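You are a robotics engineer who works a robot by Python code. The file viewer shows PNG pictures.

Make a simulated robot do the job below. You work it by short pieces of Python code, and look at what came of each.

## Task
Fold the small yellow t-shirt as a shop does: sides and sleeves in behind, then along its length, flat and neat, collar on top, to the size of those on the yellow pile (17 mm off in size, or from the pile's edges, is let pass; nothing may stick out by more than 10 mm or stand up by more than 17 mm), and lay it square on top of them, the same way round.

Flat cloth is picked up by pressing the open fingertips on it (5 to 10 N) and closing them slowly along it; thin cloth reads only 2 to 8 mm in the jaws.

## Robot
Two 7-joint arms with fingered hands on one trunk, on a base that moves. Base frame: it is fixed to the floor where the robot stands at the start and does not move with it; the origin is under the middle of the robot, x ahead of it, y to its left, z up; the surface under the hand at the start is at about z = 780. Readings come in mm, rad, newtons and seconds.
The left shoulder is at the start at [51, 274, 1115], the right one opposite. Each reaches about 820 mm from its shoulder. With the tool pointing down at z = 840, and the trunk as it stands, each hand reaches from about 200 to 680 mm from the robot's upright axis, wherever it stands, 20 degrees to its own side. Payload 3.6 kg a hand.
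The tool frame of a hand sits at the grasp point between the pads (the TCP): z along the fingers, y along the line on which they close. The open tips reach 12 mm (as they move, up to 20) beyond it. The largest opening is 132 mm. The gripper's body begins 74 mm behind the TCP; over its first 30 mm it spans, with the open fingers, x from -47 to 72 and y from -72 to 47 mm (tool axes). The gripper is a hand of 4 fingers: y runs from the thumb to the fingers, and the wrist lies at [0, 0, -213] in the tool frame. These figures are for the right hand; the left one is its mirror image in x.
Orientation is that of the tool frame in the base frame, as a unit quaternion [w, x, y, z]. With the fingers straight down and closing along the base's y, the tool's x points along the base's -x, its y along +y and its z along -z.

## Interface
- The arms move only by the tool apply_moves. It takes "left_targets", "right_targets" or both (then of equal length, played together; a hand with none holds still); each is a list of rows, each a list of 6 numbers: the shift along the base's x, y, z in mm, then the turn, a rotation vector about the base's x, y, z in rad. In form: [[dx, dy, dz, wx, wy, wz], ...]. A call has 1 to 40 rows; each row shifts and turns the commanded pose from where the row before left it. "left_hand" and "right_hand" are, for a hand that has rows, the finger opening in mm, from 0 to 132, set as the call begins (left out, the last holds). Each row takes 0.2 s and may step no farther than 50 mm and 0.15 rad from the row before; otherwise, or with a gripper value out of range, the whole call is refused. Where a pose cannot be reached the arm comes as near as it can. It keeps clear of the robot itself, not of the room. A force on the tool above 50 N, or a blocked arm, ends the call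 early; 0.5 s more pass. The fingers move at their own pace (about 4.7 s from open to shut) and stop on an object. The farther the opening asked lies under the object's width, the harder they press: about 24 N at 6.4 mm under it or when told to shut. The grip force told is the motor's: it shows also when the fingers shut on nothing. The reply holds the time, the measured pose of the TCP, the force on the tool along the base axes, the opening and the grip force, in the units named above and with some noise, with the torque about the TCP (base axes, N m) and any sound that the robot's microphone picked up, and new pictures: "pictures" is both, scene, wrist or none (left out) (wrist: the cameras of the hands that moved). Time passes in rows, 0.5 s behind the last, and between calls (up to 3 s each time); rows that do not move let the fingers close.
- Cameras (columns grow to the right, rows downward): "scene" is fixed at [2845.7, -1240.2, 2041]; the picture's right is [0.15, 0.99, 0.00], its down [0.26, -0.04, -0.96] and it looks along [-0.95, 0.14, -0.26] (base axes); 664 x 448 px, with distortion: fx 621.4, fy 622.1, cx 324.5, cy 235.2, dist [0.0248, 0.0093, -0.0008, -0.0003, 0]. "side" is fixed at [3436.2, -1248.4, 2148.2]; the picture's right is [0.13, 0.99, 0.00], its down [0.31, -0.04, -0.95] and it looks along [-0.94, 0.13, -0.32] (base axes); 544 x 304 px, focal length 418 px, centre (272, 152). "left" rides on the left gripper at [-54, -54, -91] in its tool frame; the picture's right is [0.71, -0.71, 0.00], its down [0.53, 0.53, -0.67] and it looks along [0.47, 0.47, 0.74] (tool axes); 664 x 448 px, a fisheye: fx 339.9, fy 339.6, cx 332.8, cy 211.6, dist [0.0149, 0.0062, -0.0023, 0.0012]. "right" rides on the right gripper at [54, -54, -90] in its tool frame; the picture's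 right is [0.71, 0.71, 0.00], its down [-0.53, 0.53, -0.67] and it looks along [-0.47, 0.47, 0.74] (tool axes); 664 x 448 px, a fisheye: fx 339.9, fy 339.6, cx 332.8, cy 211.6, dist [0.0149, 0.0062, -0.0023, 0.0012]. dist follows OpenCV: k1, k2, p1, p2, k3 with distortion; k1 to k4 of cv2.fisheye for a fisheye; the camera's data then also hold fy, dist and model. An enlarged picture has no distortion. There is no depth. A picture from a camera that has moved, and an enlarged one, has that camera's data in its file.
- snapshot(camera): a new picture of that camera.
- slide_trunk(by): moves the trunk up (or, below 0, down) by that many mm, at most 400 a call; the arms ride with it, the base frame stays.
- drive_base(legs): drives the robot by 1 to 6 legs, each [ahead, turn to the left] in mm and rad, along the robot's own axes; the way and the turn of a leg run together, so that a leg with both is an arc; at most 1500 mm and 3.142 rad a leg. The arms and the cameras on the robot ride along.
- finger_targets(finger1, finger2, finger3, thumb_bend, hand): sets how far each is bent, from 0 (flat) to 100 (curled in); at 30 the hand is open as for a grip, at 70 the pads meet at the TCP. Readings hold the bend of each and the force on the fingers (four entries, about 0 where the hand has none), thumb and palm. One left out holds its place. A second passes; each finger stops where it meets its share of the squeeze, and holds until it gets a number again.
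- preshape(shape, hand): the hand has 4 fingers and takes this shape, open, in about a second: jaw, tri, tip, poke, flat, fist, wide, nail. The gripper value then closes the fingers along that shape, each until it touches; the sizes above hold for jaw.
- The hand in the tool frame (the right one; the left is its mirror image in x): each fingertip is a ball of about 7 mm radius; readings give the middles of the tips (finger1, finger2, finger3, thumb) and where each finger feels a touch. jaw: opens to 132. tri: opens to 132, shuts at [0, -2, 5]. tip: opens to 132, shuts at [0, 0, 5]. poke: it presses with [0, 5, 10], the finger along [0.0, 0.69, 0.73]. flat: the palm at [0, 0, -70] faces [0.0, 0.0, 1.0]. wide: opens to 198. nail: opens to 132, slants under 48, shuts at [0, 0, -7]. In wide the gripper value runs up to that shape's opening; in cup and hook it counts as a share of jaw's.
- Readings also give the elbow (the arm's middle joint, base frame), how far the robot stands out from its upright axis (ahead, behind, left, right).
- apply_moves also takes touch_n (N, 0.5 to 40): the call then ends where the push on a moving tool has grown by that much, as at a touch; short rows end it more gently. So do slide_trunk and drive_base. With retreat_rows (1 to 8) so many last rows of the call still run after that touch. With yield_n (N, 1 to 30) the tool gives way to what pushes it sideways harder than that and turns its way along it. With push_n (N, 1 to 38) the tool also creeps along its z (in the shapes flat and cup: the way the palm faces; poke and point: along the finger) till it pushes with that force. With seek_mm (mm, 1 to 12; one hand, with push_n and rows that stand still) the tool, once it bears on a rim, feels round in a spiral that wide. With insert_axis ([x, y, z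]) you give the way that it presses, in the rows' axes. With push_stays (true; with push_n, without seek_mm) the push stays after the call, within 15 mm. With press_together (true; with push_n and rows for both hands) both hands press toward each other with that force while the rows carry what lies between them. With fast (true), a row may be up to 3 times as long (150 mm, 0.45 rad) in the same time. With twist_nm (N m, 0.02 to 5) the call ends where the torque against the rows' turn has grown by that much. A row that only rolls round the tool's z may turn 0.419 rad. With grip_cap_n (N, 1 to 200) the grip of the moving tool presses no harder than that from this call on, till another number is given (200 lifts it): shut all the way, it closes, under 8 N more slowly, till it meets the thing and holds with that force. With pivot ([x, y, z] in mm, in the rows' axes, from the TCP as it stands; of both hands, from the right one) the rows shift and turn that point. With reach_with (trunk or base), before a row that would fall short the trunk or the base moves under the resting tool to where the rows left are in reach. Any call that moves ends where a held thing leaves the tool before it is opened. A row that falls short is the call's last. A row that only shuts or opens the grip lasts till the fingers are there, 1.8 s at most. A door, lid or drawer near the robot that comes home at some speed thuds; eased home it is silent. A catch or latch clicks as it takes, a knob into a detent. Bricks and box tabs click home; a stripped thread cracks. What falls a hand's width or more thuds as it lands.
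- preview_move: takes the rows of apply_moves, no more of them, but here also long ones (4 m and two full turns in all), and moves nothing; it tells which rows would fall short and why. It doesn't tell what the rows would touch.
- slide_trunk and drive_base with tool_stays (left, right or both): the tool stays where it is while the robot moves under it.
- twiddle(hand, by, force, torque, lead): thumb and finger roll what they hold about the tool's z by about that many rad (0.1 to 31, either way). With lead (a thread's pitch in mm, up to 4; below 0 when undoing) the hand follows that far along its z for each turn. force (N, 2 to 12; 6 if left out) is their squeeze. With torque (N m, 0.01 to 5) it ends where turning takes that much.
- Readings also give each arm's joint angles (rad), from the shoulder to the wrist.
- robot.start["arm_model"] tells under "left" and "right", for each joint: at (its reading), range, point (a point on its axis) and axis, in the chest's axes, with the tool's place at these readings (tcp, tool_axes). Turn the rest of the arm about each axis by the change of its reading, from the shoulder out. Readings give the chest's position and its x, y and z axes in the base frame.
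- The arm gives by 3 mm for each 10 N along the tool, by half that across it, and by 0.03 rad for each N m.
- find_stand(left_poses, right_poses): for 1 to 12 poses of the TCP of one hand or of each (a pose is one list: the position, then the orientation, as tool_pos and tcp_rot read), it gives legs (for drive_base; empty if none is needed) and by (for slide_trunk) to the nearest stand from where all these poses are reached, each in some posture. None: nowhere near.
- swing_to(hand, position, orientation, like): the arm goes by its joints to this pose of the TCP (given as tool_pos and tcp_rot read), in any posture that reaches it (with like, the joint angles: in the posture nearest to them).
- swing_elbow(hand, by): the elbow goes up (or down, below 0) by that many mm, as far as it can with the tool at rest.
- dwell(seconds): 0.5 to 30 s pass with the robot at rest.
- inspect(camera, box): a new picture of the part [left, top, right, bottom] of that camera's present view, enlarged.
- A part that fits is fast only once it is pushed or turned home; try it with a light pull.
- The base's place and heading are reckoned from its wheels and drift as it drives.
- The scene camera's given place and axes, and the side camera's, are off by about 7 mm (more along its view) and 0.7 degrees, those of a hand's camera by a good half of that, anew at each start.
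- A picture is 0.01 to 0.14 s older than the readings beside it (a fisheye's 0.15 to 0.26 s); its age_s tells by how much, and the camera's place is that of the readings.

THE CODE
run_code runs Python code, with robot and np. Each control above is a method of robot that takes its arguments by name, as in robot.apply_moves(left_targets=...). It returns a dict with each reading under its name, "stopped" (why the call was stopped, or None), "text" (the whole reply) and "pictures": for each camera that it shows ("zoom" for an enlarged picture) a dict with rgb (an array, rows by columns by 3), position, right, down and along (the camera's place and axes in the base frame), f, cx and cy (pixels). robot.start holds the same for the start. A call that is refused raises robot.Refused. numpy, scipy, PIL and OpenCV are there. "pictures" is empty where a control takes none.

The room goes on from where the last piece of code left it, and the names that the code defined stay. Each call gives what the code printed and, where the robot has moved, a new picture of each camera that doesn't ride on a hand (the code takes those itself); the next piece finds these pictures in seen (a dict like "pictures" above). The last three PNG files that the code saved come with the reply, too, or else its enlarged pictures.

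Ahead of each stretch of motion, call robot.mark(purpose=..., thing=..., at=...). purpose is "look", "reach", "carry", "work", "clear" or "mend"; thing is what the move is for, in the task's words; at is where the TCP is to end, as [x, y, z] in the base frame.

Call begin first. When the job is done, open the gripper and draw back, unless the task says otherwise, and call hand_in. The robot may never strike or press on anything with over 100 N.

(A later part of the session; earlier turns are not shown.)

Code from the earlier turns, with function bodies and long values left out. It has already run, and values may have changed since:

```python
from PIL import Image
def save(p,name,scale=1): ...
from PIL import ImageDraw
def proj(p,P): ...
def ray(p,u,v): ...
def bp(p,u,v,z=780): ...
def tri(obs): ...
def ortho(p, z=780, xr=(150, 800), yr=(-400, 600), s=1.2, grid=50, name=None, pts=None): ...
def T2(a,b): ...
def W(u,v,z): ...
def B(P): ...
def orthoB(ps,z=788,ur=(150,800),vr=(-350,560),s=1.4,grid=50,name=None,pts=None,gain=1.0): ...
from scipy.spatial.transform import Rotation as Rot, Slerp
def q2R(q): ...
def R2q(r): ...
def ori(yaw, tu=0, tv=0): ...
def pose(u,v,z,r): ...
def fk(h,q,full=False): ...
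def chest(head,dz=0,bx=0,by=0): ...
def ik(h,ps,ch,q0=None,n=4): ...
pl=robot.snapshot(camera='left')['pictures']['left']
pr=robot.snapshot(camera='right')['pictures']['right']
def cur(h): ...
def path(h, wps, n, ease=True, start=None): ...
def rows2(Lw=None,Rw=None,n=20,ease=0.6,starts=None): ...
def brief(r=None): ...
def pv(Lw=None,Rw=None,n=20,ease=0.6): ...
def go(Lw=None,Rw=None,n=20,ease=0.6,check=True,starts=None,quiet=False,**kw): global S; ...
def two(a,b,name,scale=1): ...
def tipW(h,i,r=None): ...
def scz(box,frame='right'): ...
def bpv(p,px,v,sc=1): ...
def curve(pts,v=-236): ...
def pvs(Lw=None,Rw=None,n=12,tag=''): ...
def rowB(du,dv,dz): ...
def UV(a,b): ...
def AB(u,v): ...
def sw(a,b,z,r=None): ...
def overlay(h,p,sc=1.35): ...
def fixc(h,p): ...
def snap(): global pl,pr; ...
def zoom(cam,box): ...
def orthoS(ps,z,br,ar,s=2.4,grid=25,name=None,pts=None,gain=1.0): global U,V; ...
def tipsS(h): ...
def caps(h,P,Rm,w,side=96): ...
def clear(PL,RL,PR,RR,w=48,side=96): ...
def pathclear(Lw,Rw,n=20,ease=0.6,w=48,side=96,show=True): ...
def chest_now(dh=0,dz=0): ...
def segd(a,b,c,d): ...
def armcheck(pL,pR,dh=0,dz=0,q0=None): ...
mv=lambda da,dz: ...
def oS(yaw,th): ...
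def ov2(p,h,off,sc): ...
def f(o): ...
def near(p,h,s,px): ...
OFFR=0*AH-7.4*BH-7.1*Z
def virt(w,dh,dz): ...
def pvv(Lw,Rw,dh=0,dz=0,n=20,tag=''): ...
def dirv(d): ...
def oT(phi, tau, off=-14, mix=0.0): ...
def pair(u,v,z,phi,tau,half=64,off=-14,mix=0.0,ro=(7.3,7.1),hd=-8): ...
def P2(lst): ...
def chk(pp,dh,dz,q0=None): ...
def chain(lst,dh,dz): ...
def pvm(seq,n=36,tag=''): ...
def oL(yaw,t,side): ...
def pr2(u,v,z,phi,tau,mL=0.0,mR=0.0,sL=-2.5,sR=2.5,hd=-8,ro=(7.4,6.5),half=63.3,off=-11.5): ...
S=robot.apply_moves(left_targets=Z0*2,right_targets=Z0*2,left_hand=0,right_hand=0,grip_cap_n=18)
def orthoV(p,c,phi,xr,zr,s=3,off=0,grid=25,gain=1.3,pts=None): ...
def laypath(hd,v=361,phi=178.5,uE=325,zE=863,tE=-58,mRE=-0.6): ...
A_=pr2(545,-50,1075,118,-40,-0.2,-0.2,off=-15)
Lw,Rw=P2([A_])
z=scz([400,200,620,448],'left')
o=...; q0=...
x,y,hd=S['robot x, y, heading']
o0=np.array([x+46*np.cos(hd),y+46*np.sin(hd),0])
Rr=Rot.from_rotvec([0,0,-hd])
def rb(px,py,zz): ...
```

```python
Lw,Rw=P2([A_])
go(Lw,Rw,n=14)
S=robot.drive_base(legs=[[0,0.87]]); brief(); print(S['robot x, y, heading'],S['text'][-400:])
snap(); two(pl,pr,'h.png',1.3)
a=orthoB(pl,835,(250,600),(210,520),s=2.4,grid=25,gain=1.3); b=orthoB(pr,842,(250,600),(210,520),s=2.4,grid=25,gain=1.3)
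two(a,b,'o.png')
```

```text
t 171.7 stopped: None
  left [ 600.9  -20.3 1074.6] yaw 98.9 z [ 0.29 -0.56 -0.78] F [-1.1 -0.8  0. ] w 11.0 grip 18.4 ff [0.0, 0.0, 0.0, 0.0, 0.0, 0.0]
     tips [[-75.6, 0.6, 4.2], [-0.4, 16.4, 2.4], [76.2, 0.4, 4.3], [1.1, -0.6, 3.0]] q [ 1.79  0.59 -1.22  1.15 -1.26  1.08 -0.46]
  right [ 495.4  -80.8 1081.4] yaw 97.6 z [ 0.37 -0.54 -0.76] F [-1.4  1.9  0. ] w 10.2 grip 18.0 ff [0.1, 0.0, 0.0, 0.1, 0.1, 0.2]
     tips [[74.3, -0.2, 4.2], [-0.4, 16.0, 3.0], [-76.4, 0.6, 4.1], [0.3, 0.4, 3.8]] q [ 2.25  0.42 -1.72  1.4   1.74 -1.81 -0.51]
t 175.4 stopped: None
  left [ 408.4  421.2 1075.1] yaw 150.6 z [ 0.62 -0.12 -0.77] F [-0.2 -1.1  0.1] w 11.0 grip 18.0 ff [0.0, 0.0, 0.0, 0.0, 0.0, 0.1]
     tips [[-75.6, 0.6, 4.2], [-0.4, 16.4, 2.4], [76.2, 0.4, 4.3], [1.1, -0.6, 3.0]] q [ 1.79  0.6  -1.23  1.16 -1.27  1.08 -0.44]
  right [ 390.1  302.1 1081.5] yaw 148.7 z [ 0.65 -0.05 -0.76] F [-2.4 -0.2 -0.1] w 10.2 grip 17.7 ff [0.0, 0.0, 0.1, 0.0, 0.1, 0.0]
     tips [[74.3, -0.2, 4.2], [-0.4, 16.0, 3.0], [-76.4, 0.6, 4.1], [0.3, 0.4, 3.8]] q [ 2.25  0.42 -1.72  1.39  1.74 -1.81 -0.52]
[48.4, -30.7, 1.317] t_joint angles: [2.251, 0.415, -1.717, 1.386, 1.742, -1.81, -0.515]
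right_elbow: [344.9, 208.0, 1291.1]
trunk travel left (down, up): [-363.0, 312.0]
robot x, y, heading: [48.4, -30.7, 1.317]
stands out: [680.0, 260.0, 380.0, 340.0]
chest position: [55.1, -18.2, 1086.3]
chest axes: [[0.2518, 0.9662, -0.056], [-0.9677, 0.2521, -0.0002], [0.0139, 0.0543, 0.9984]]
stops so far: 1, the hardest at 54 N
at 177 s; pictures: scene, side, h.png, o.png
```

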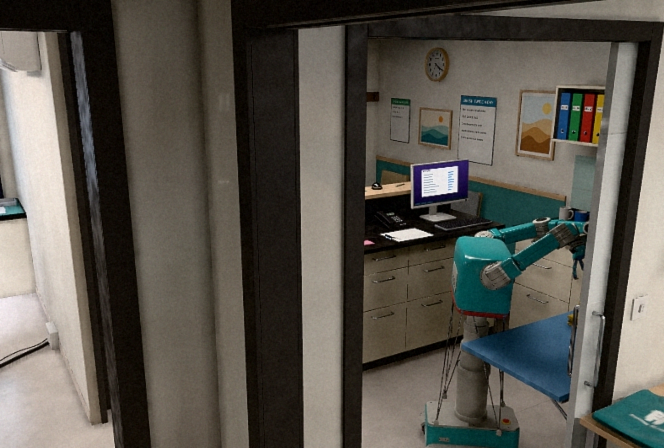

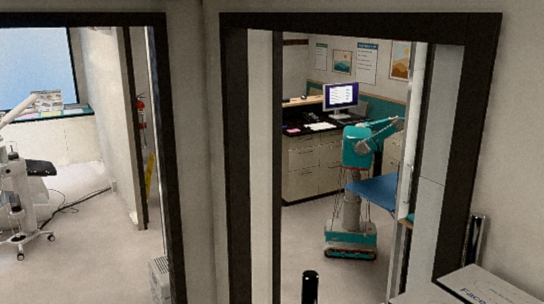

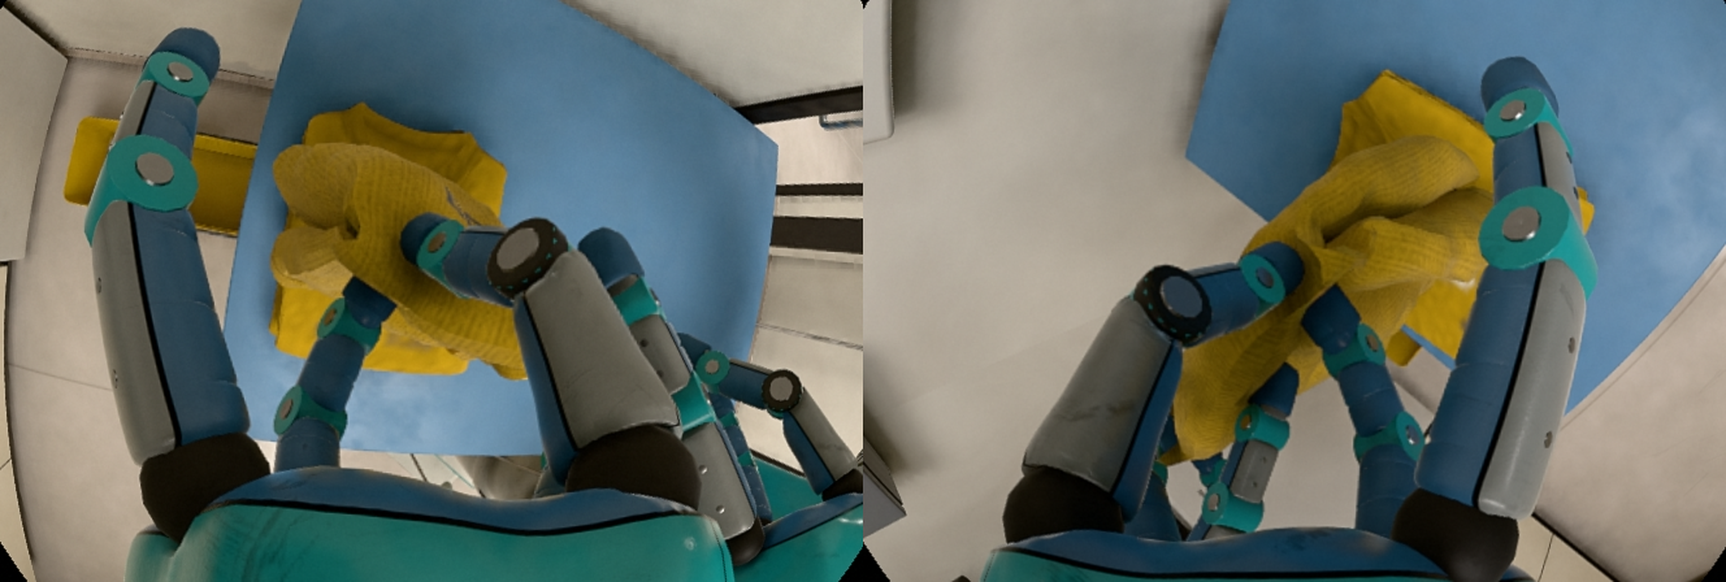

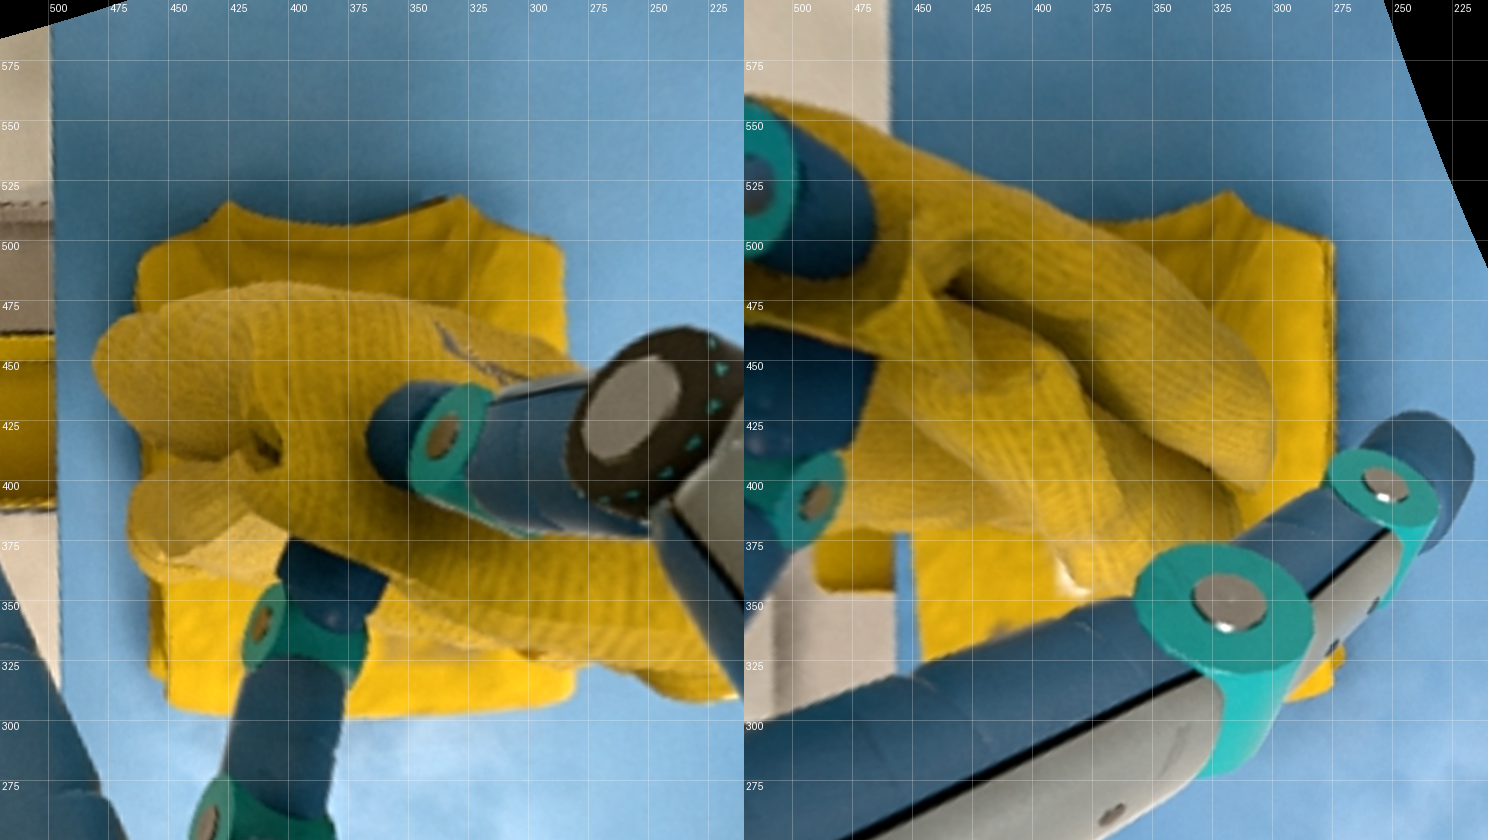

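```python
OFFR0=np.array(OFFR).copy(); print(OFFR0)
OFFR=Rot.from_rotvec([0,0,0.899]).apply(OFFR0); print(B(OFFR))
def marks(p,pts,name=None,sc=1.0,gain=1.2):
    I=Image.fromarray(np.clip(np.asarray(p['rgb'])*gain,0,255).astype(np.uint8)); I=I.resize((int(I.width*sc),int(I.height*sc)),Image.LANCZOS); D=ImageDraw.Draw(I)
    for P_ in pts:
        q=proj(p,P_)*sc; r=7*p['f']/np.linalg.norm(P_-np.asarray(p['position']))*sc
        D.ellipse([q[0]-r,q[1]-r,q[0]+r,q[1]+r],outline=(255,0,0))
    return I
tL=[tipW('left',i) for i in range(4)]; tR=[tipW('right',i) for i in range(4)]
two(marks(pl,tL+[t+OFFR for t in tR],sc=1.35),marks(pr,tR+[t-OFFR for t in tL],sc=1.35),'h.png')
HD=-8+51.5
def laypath(du=-8,v=367,phi=179,uE=325,zE=863,tE=-58,mRE=-0.6,u0=548):
    k=dict(hd=HD,off=-15)
    return [pr2(490+du,v,1060,phi-2,-55,-0.4,-0.4,**k),pr2(u0-10+du,v,1038,phi,-60,-0.4,-0.4,**k),pr2(u0+du,v,1013,phi,-60,-0.4,-0.4,**k),
            pr2(500+du,v,997,phi,-60,-0.2,-0.4,**k),pr2(420+du,v,945,phi,-59,0,-0.5,**k),pr2(360+du,v,894,phi,tE,0.1,mRE,**k),pr2(uE+du,v,zE,phi,tE,0.2,mRE,**k),pr2(uE-25+du,v,zE,phi,tE+8,0.2,mRE,**k)]
for u0 in (548,555):
    pvm([(p,0,0) for p in laypath(u0=u0)],40,f'u0 {u0}')
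```

```text
[-7.18946349 -1.75260228 -7.1       ]
[-5.36697852 -5.09465814 -7.1       ]
u0 548 [5/seg] right hand would fall short: row 35 (row 35: the arm would meet the robot's body; short by 9.0 mm and 0.0 rad)
u0 555 [5/seg] right hand would fall short: row 34 (row 34: the arm would meet the robot's body; short by 8.0 mm and 0.0 rad)
at 178 s; pictures: scene, side, h.png
```

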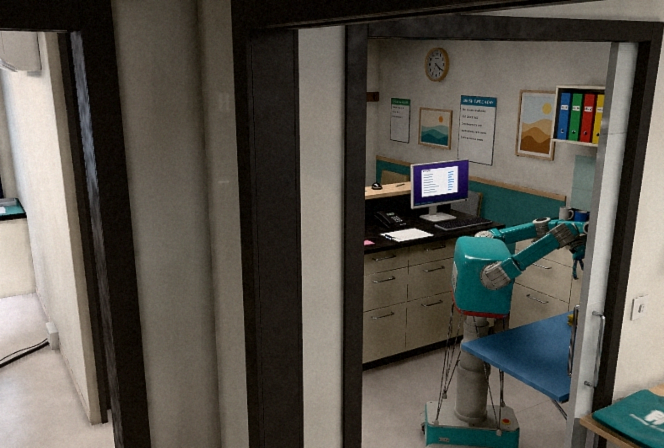

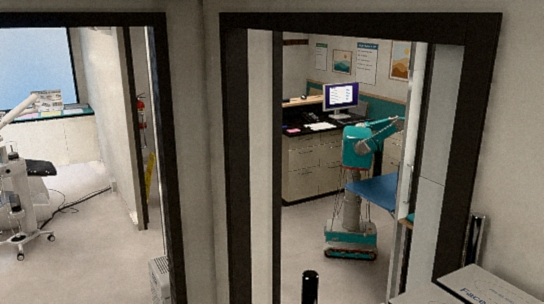

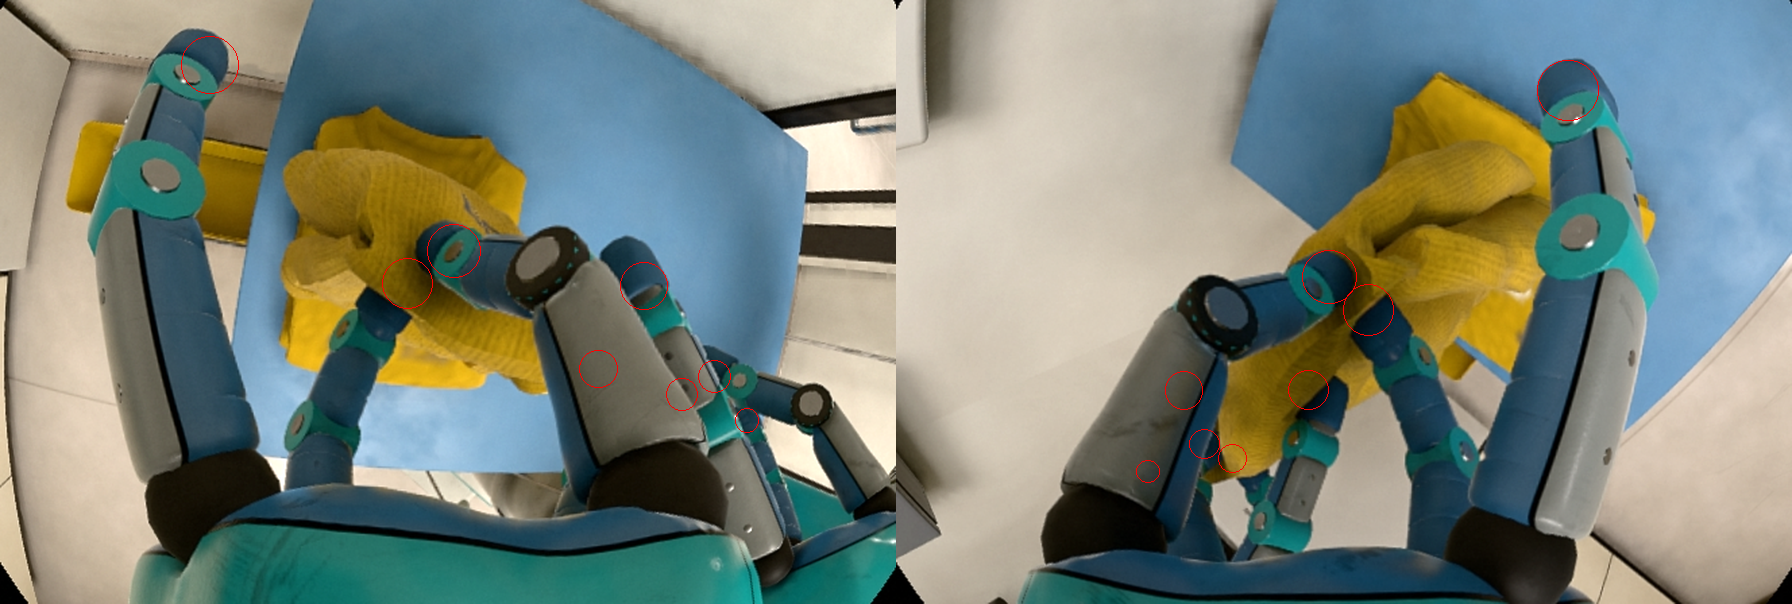

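```python
def laypath(du=-8,v=367,phi=179,uE=325,zE=863,tE=-58,mRE=-0.6,u0=553):
    k=dict(hd=HD,off=-15,ro=(5.5,8.5))
    return [pr2(490+du,v+2,1060,phi-2,-55,-0.4,-0.4,**k),pr2(u0-10+du,v+4,1038,phi,-60,-0.4,-0.4,**k),pr2(u0+du,v+4,1013,phi,-60,-0.4,-0.4,**k),
            pr2(500+du,v+3,997,phi,-60,-0.2,-0.4,**k),pr2(420+du,v+2,945,phi,-59,0,-0.5,**k),pr2(360+du,v+1,894,phi,tE,0.1,mRE,**k),pr2(uE+du,v,zE,phi,tE,0.2,mRE,**k),pr2(uE-25+du,v,zE,phi,tE+6,0.2,mRE,**k)]
for tE,m in ((-58,-0.6),(-58,-0.9),(-54,-0.6),(-54,-0.9),(-62,-1.2)):
    P_=laypath(tE=tE,mRE=m)
    pvm([(p,0,0) for p in P_],40,f'{tE} {m}')
    p=P_[-2]; print('   ',clear(W(*p[0][:3]),p[0][3],W(*p[1][:3]),p[1][3],20,77),clear(W(*p[0][:3]),p[0][3],W(*p[1][:3]),p[1][3],40,96))
```

```text
-58 -0.6 [5/seg] right hand would fall short: row 35 (row 35: the arm would meet the robot's body; short by 9.0 mm and 0.0 rad)
    (19.1, 'f+x', 'f-x') (9.1, 'f+x', 'f2b')
-58 -0.9 [5/seg] every row is in reach
    (22.1, 'f+x', 'f-x') (8.4, 'f+x', 'f2b')
-54 -0.6 [5/seg] every row is in reach
    (18.5, 'f+x', 'f-x') (9.4, 'f+x', 'f2b')
-54 -0.9 [5/seg] every row is in reach
    (21.2, 'f+x', 'f-x') (8.8, 'f+x', 'f2b')
-62 -1.2 [5/seg] every row is in reach
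    (25.7, 'f+x', 'f2b') (7.0, 'f+x', 'f2b')
at 178 s; pictures: scene, side
```

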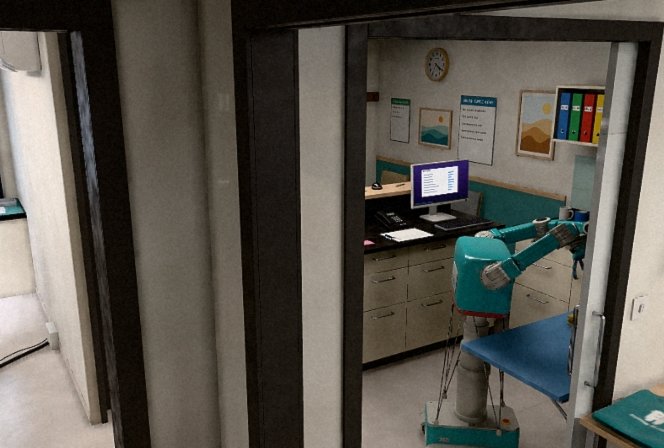

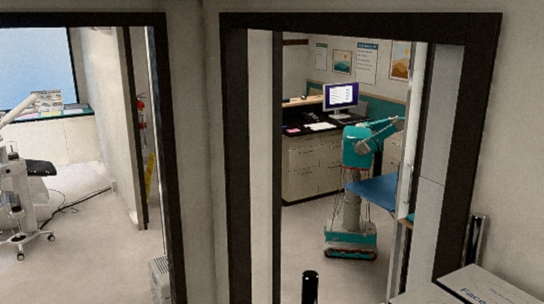

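```python
def laypath(du=-8,v=367,phi=179,uE=325,zE=863,tE=-56,mRE=-0.8,u0=553,t0=-62,m0=-0.6):
    k=dict(hd=HD,off=-15,ro=(5.5,8.5))
    return [pr2(490+du,v+2,1062,phi-2,-55,-0.4,-0.4,**k),pr2(u0-12+du,v+4,1042,phi,t0,m0,m0,**k),pr2(u0+du,v+4,1015,phi,t0,m0,m0,**k),
            pr2(505+du,v+3,995,phi,-60,-0.3,-0.5,**k),pr2(420+du,v+2,943,phi,-58,0,-0.6,**k),pr2(360+du,v+1,893,phi,tE,0.1,mRE,**k),pr2(uE+du,v,zE,phi,tE,0.2,mRE,**k),pr2(uE-25+du,v,zE,phi,tE+6,0.2,mRE,**k)]
for u0,t0,m0 in ((563,-62,-0.6),(570,-65,-0.6),(570,-68,-0.8),(578,-68,-0.8)):
    P_=laypath(u0=u0,t0=t0,m0=m0)
    pvm([(p,0,0) for p in P_],40,f'{u0} {t0} {m0}')
    p=P_[2]; print('   ',clear(W(*p[0][:3]),p[0][3],W(*p[1][:3]),p[1][3],20,77)); chk(p,0,0)
```

```text
563 -62 -0.6 [5/seg] every row is in reach
    (24.4, 'f+x', 'f-x')
dh 0.00 err 0 0 j2 0.18 0.59 j4 0.69 1.63 j7 -0.37 -0.48 | Lfore-Rhand 134 Rfore-Lhand 137 fore-fore 134 elbows [  87.  358. 1118.] [ 466.   44. 1260.]
570 -65 -0.6 [5/seg] every row is in reach
    (25.4, 'f+x', 'f-x')
dh 0.00 err 0 0 j2 0.17 0.58 j4 0.67 1.63 j7 -0.38 -0.46 | Lfore-Rhand 134 Rfore-Lhand 137 fore-fore 134 elbows [  89.  355. 1112.] [ 464.   46. 1258.]
570 -68 -0.8 [5/seg] every row is in reach
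    (22.7, 'tha', 'f-x')
dh 0.00 err 0 0 j2 0.19 0.59 j4 0.76 1.68 j7 -0.12 -0.39 | Lfore-Rhand 133 Rfore-Lhand 136 fore-fore 135 elbows [  83.  363. 1108.] [ 470.   44. 1255.]
578 -68 -0.8 [5/seg] every row is in reach
    (22.7, 'tha', 'f-x')
dh 0.00 err 0 0 j2 0.15 0.61 j4 0.67 1.67 j7 -0.22 -0.39 | Lfore-Rhand 133 Rfore-Lhand 136 fore-fore 134 elbows [  93.  350. 1110.] [ 473.   42. 1255.]
at 178 s; pictures: scene, side
```

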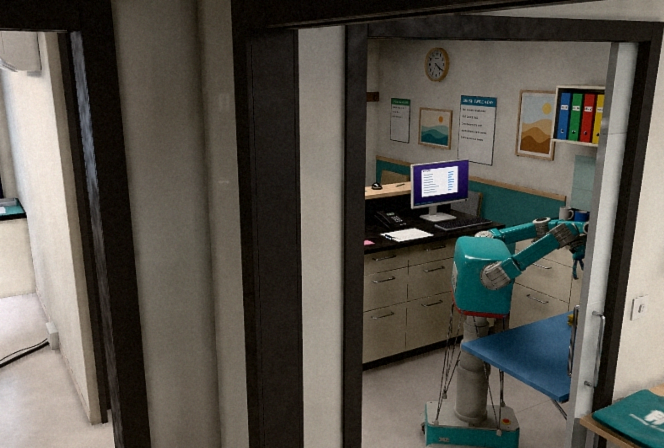

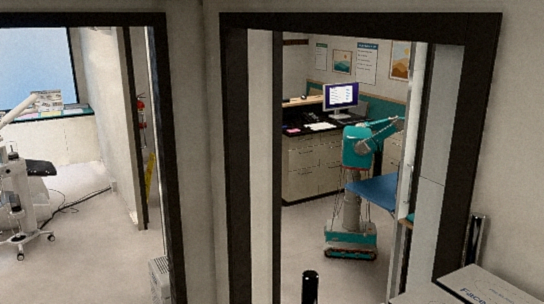

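```python
P_=laypath(u0=570,t0=-65,m0=-0.6)
Lw,Rw=P2(P_[:3]); o=pathclear(Lw,Rw,n=14,w=20,side=77); assert min(o)[0]>5
go(Lw,Rw,n=15)
snap(); two(pl,pr,'h.png',1.3)
a=orthoB(pl,833,(270,640),(230,520),s=2.3,grid=25,gain=1.3); b=orthoB(pr,841,(270,640),(230,520),s=2.3,grid=25,gain=1.3)
two(a,b,'o.png')
```

```text
[14.2, 15.0, 15.9, 17.0, 18.1, 18.9, 19.5, 20.3, 22.2, 23.5, 24.5, 25.4, 25.4, 25.4, 25.4] (14.2, 'f+x', 'f-x') (25.4, 'f+x', 'f-x')
t 181.6 stopped: None
  left [ 563.7  434.9 1015.6] yaw 143.4 z [ 0.89  0.1  -0.44] F [ 0.1 -1.3  0.2] w 10.9 grip 18.5 ff [0.0, 0.1, 0.1, 0.0, 0.0, 0.0]
     tips [[-75.6, 0.6, 4.2], [-0.4, 16.4, 2.4], [76.2, 0.4, 4.3], [1.1, -0.6, 3.0]] q [ 1.69  0.17 -1.29  0.68 -1.57  0.45 -0.36]
  right [ 564.4  311.7 1023.2] yaw 140.1 z [ 0.9   0.16 -0.41] F [-3.3  1.3  0.4] w 10.2 grip 18.4 ff [0.0, 0.1, 0.0, 0.0, 0.0, 0.1]
     tips [[74.3, -0.2, 4.2], [-0.1, 16.1, 2.1], [-76.4, 0.6, 4.1], [0.3, 0.4, 3.8]] q [ 2.12  0.58 -2.06  1.63  1.13 -1.56 -0.46]
at 182 s; pictures: scene, side, h.png, o.png
```

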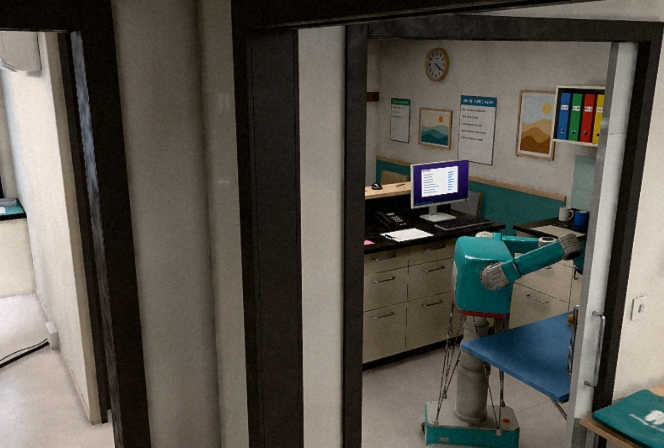

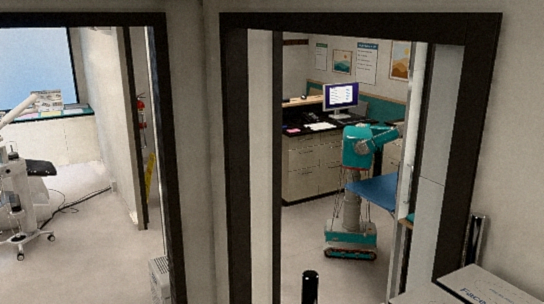

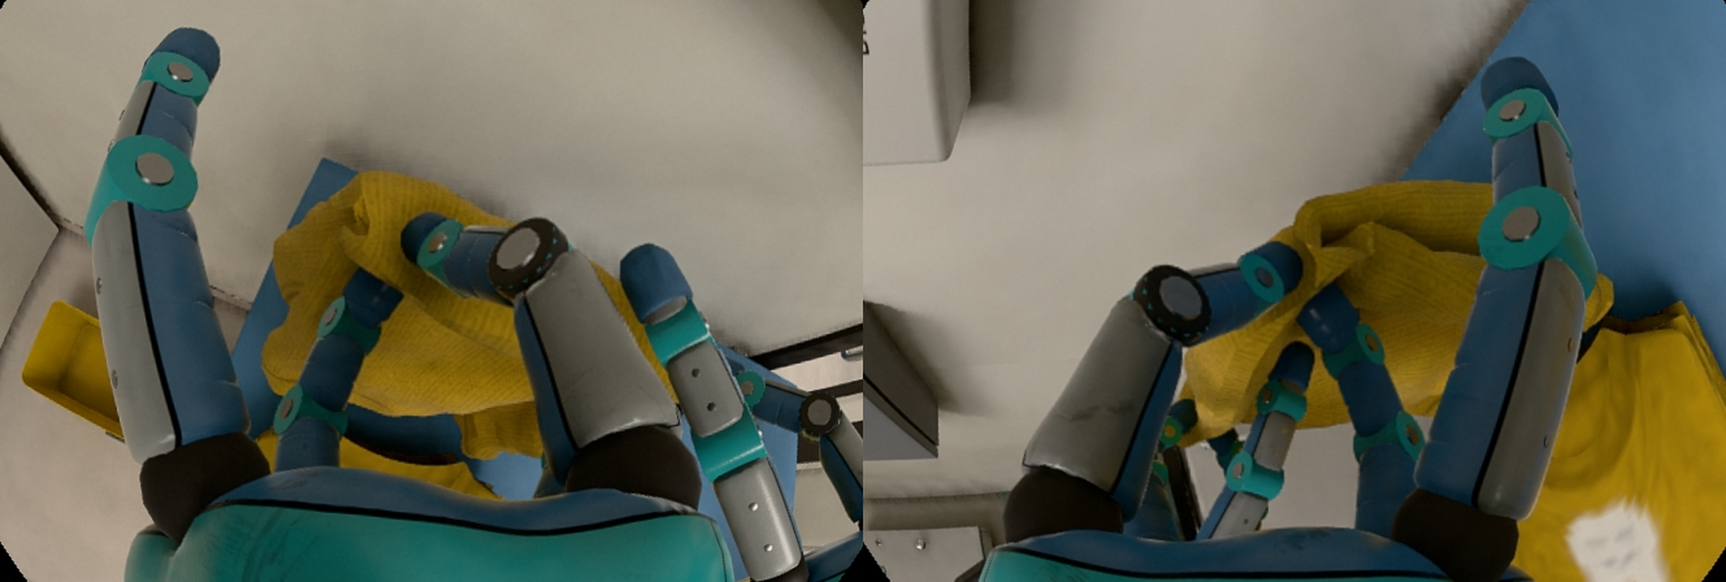

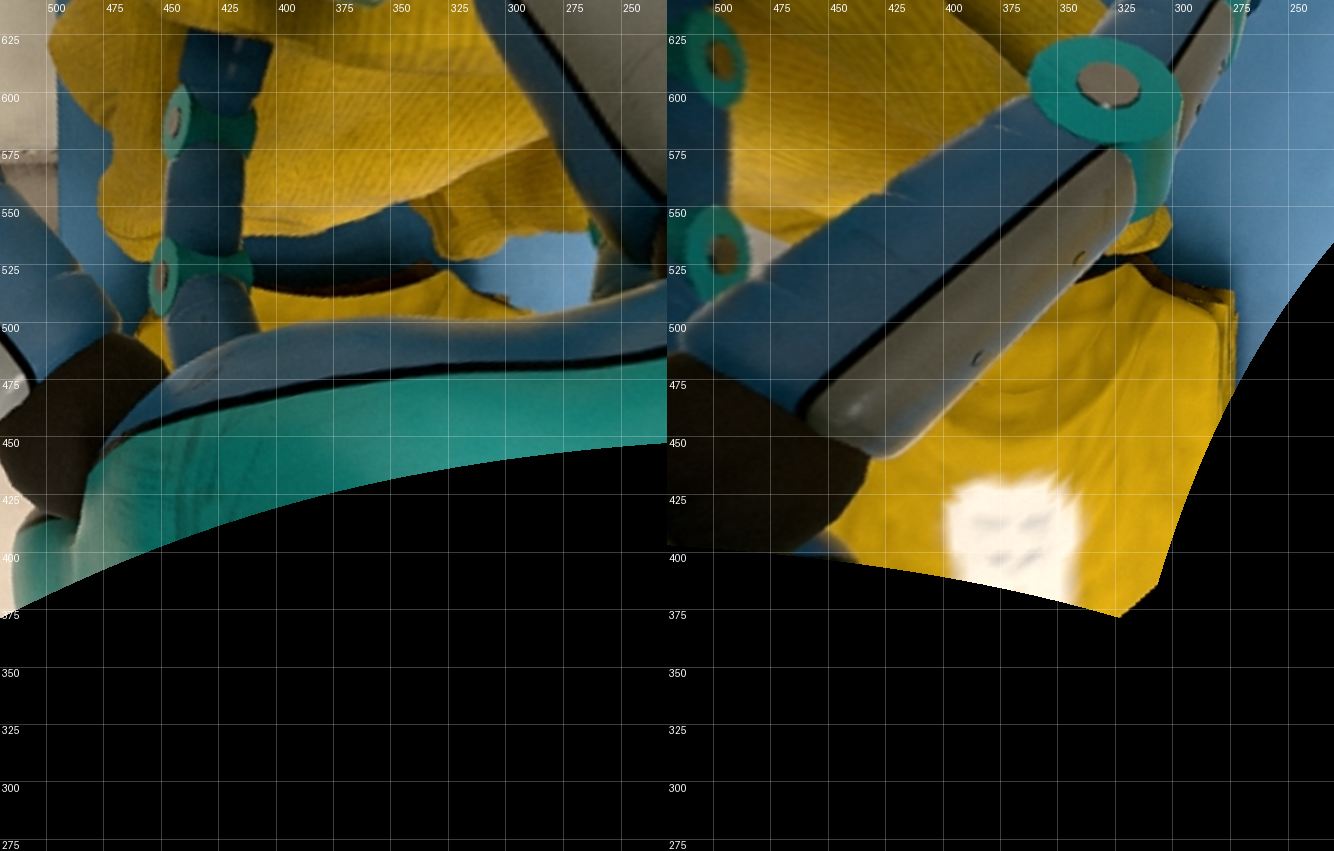

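```python
k=dict(hd=HD,off=-15,ro=(5.5,8.5)); v=367; phi=179
P1=[pr2(555,v+4,998,phi,-64,-0.6,-0.6,**k),pr2(497,v+3,977,phi,-61,-0.3,-0.5,**k),pr2(412,v+2,931,phi,-58,0,-0.6,**k),pr2(375,v+1,905,phi,-57,0.05,-0.75,**k)]
Lw,Rw=P2(P1); o=pathclear(Lw,Rw,n=18,w=20,side=77); assert min(o)[0]>5
go(Lw,Rw,n=19)
snap(); two(pl,pr,'h.png',1.3)
a=orthoB(pl,835,(270,600),(230,520),s=2.5,grid=25,gain=1.3); b=orthoB(pr,843,(270,600),(230,520),s=2.5,grid=25,gain=1.3)
two(a,b,'o.png')
z=scz([530,290,610,355],'left'); save(z,'s.png',1.4)
```

```text
[24.0, 24.4, 24.8, 24.9, 24.4, 23.7, 22.8, 21.8, 21.5, 21.3, 21.1, 20.8, 20.5, 20.3, 20.5, 20.7, 20.9, 21.1, 21.2] (20.3, 'f+x', 'f-x') (21.2, 'f+x', 'f-x')
t 186.6 stopped: None
  left [376.6 430.6 905.2] yaw 154.9 z [ 0.83 -0.07 -0.55] F [ 0.1 -1.1  0.4] w 10.9 grip 18.0 ff [0.1, 0.1, 0.1, 0.1, 0.1, 0.0]
     tips [[-75.6, 0.6, 4.2], [-0.4, 16.4, 2.4], [76.2, 0.4, 4.3], [1.1, -0.6, 3.0]] q [ 1.44  0.78 -1.44  1.6  -1.82  0.37  0.05]
  right [377.7 308.  914. ] yaw 146.2 z [ 0.83  0.18 -0.52] F [-2.9  1.5  0.5] w 10.2 grip 17.9 ff [0.0, 0.0, 0.1, 0.0, 0.1, 0.1]
     tips [[74.3, -0.2, 4.2], [-0.1, 16.1, 2.1], [-76.4, 0.6, 4.1], [0.3, 0.4, 3.8]] q [ 2.02  0.19 -1.91  1.63  1.29 -1.71 -0.1 ]
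at 187 s; pictures: scene, side, h.png, o.png, s.png
```

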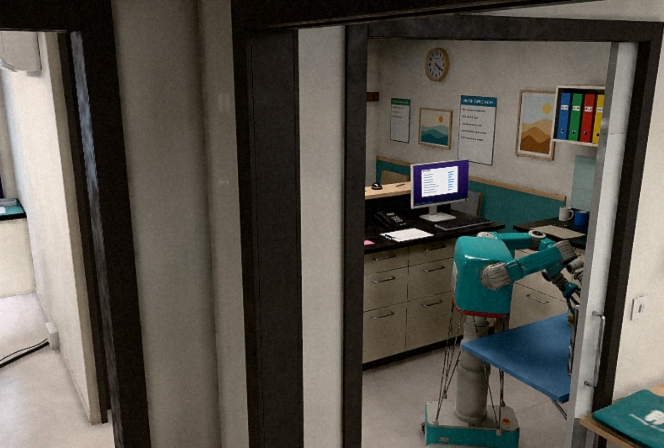

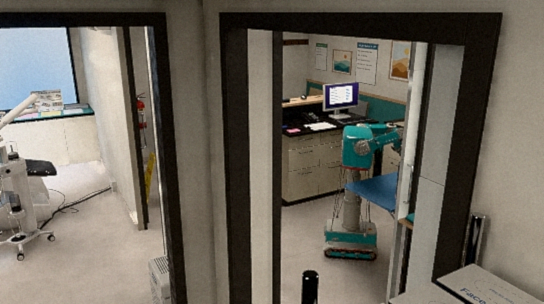

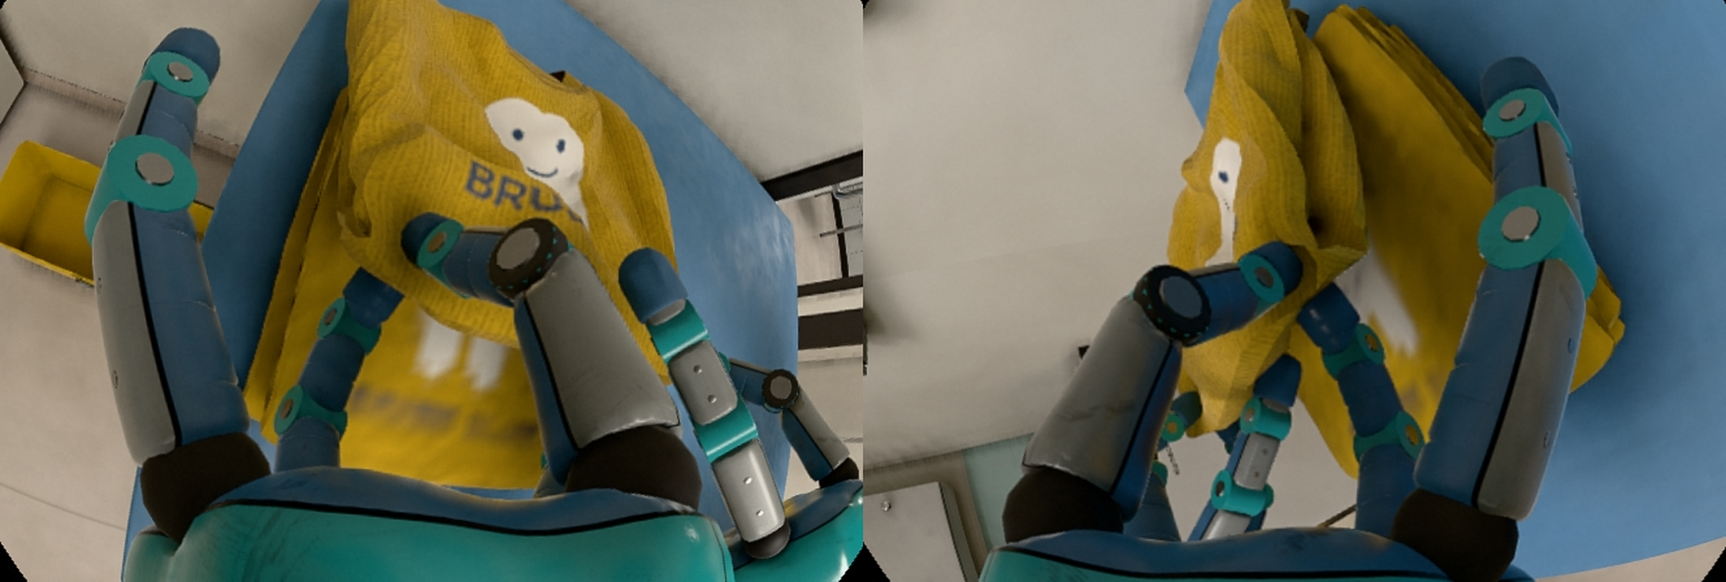

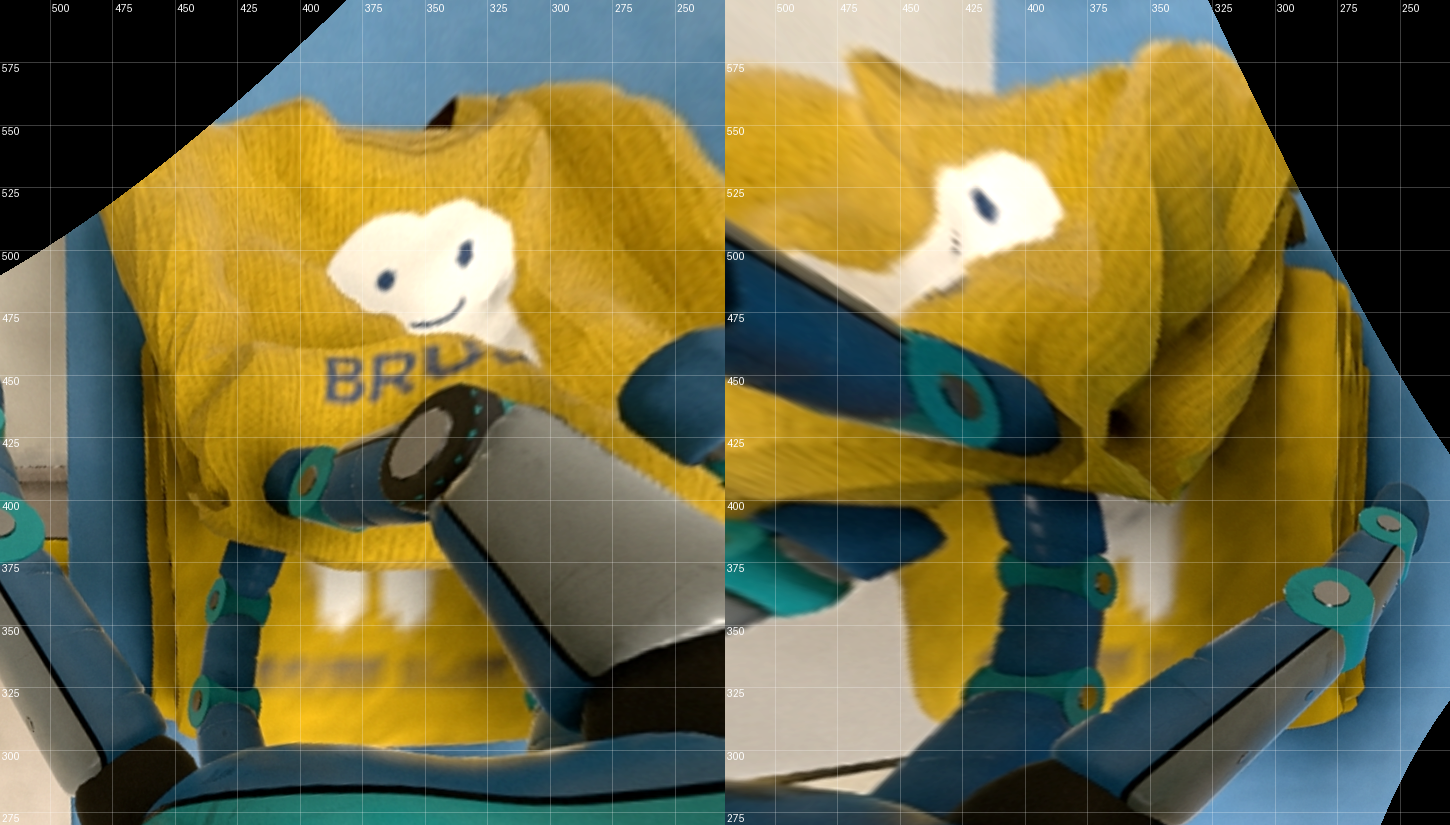

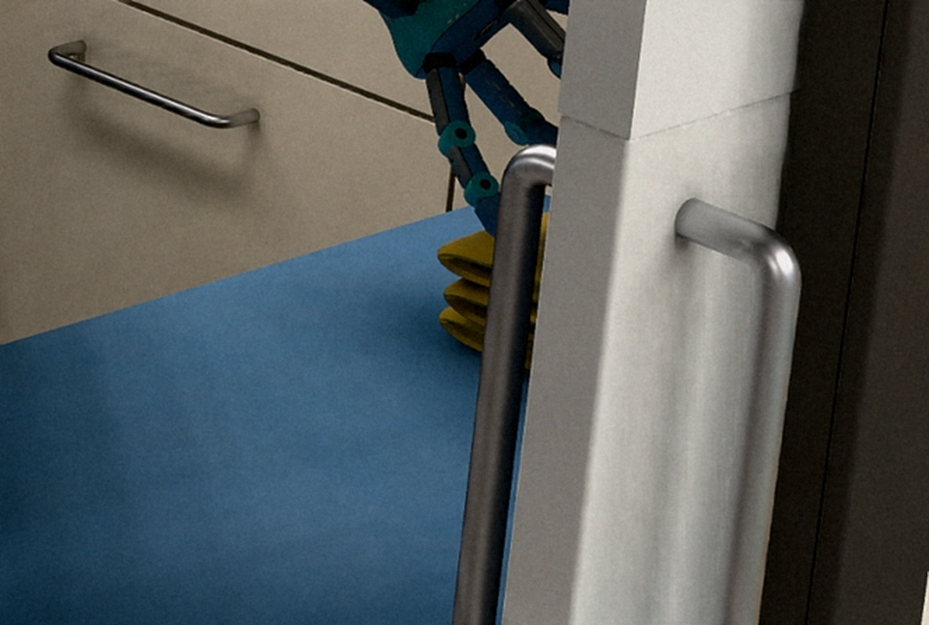

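```python
print(B(pl['position']),B(pr['position']))
k_=1.3
X,e=tri([(pl,561/k_,146/k_),(pr,(1224-863)/k_,177/k_)]); print('right eye',B(X).round(),e)
pr_=dict(pr); pr_['position']=np.asarray(pr['position'])+W(-6,6,-7)
X,e=tri([(pl,561/k_,146/k_),(pr_,(1224-863)/k_,177/k_)]); print('right eye',B(X).round(),e)
for n,(x,y) in (('L edge top',(347,5)),('L edge',(346,90)),('L edge near',(338,190)),('L corner',(340,235))):
    print(n,[B(bp(pl,x/k_,y/k_,zz)).round() for zz in (845,865,895)])
for n,(x,y) in (('pile L far',(338,92)),('pile L near',(245,410)),('pile top L near',(272,400))):
    print(n,[B(bp(pl,x/k_,y/k_,zz)).round() for zz in (815,835)])
for n,(x,y) in (('R chest shoulder',(1290,8)),('R hem',(1312,50)),('R hem mid',(1362,170)),('R corner',(1366,250))):
    print(n,[B(bp(pr,(x-863)/k_,y/k_,zz)).round() for zz in (850,870,900)])
za=zoom('left',[200,0,560,260]); zb=zoom('right',[220,0,500,260]); 
for q in (za,zb): q['rgb']=np.clip(np.asarray(q['rgb'])*1.3,0,255)
two(za,zb,'z.png',1.4)
```

```text
[ 335.99516425  472.89702355 1008.72592   ] [331.03219718 218.89370233 974.40344   ]
right eye [465. 364. 875.] [array([ 3.5, -3.9]), array([4.3, 2.6])]
right eye [460. 366. 874.] [array([-1.9,  2. ]), array([-2.3, -1.4])]
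L edge top [array([502., 480., 845.]), array([482., 479., 865.]), array([451., 478., 895.])]
L edge [array([454., 462., 845.]), array([440., 463., 865.]), array([418., 465., 895.])]
L edge near [array([408., 449., 845.]), array([399., 452., 865.]), array([386., 456., 895.])]
L corner [array([390., 442., 845.]), array([384., 446., 865.]), array([374., 452., 895.])]
pile L far [array([472., 463., 815.]), array([458., 464., 835.])]
pile L near [array([312., 455., 815.]), array([315., 457., 835.])]
pile top L near [array([320., 445., 815.]), array([322., 448., 835.])]
R chest shoulder [array([511., 289., 850.]), array([482., 278., 870.]), array([438., 261., 900.])]
R hem [array([481., 296., 850.]), array([457., 283., 870.]), array([421., 265., 900.])]
R hem mid [array([420., 314., 850.]), array([406., 299., 870.]), array([384., 276., 900.])]
R corner [array([396., 335., 850.]), array([385., 317., 870.]), array([370., 289., 900.])]
at 187 s; pictures: z.png
```

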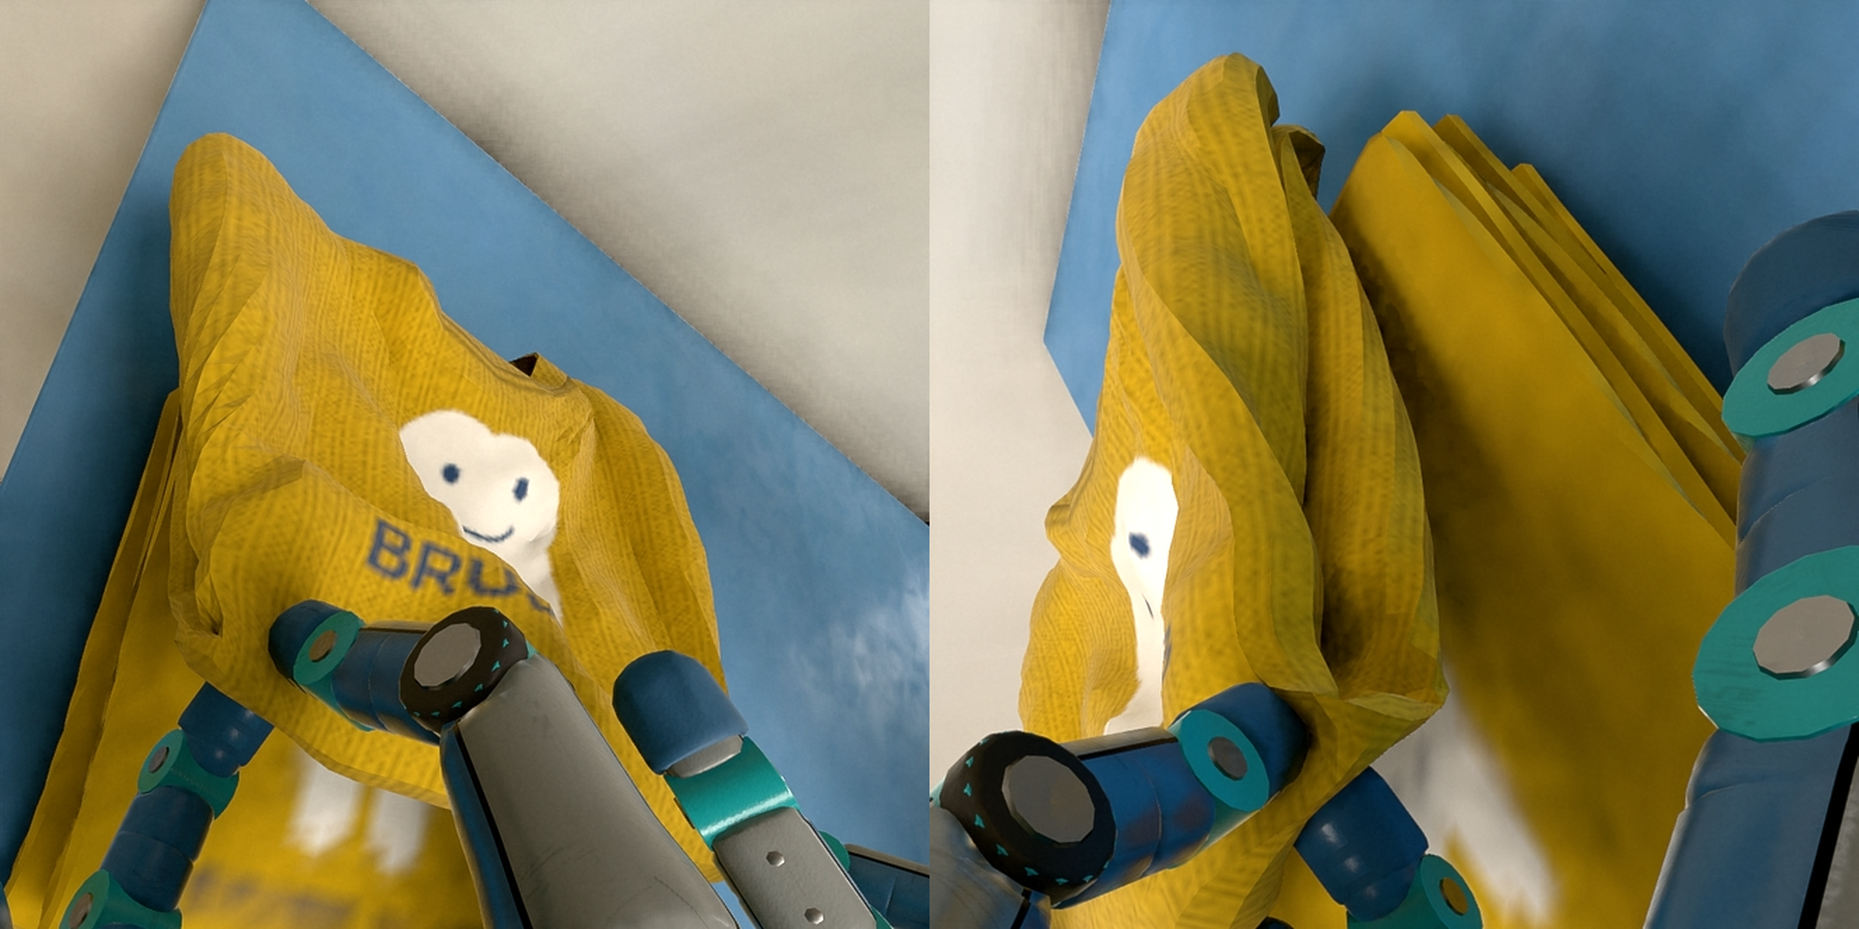

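```python
k_=1.4
zb2=dict(zb); off2=W(-6,3,-7); zb2['position']=np.asarray(zb['position'])+off2
for n,(x,y) in (('L shoulder tip',(215,135)),('L shoulder side',(172,190)),('L side',(172,300)),('L side2',(182,400))):
    print(n,[B(bp(za,x/k_,y/k_,zz)).round() for zz in (845,860,875)])
print('pile L',[B(bp(za,172/k_,395/k_,zz)).round() for zz in (800,815,835)])
for n,(x,y) in (('R shoulder tip',(1232,55)),('R shoulder side',(1277,100)),('R chest side',(1303,300)),('R hem corner',(1322,145)),('R hem side',(1375,300)),('R hem side2',(1425,480))):
    print(n,[B(bp(zb2,(x-930)/k_,y/k_,zz)).round() for zz in (838,850,865,880)])
print('pile R shoulder',[B(bp(zb2,(1380-930)/k_,135/k_,zz)).round() for zz in (828,835)],'side',[B(bp(zb2,(1720-930)/k_,520/k_,zz)).round() for zz in (828,835)])
for a_,b_ in (((640,415),(1232,55)),((660,450),(1232,55)),((535,355),(1300,125)),((700,560),(1190,380)),((417,265),(1050,520))):
    X,e=tri([(za,a_[0]/k_,a_[1]/k_),(zb2,(b_[0]-930)/k_,b_[1]/k_)]); print(a_,B(X).round(),e)
```

```text
L shoulder tip [array([542., 477., 845.]), array([523., 477., 860.]), array([504., 476., 875.])]
L shoulder side [array([514., 482., 845.]), array([498., 481., 860.]), array([481., 480., 875.])]
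L side [array([481., 471., 845.]), array([468., 472., 860.]), array([454., 472., 875.])]
L side2 [array([454., 460., 845.]), array([443., 461., 860.]), array([432., 462., 875.])]
pile L [array([486., 460., 800.]), array([475., 461., 815.]), array([461., 462., 835.])]
R shoulder tip [array([538., 293., 838.]), array([518., 287., 850.]), array([493., 278., 865.]), array([469., 270., 880.])]
R shoulder side [array([516., 292., 838.]), array([498., 285., 850.]), array([476., 277., 865.]), array([454., 269., 880.])]
R chest side [array([482., 315., 838.]), array([467., 306., 850.]), array([449., 296., 865.]), array([431., 285., 880.])]
R hem corner [array([495., 290., 838.]), array([480., 284., 850.]), array([460., 276., 865.]), array([440., 268., 880.])]
R hem side [array([461., 301., 838.]), array([449., 294., 850.]), array([433., 285., 865.]), array([417., 275., 880.])]
R hem side2 [array([426., 316., 838.]), array([417., 307., 850.]), array([405., 296., 865.]), array([393., 285., 880.])]
pile R shoulder [array([492., 284., 828.]), array([484., 281., 835.])] side [array([381., 282., 828.]), array([378., 279., 835.])]
(640, 415) [544. 293. 843.] [array([-12. ,  11.4]), array([-22.9, -15.3])]
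(660, 450) [527. 288. 852.] [array([-10. ,   8.9]), array([-19.2, -13.2])]
(535, 355) [586. 318. 797.] [array([-15.4,  19.7]), array([-31.3, -19. ])]
(700, 560) [452. 311. 888.] [array([-14.8,  12.8]), array([-26.8, -15.9])]
(417, 265) [517. 412. 866.] [array([-3.4,  4.4]), array([-4.5, -2.4])]
at 187 s; pictures: none, as the robot has not moved
```

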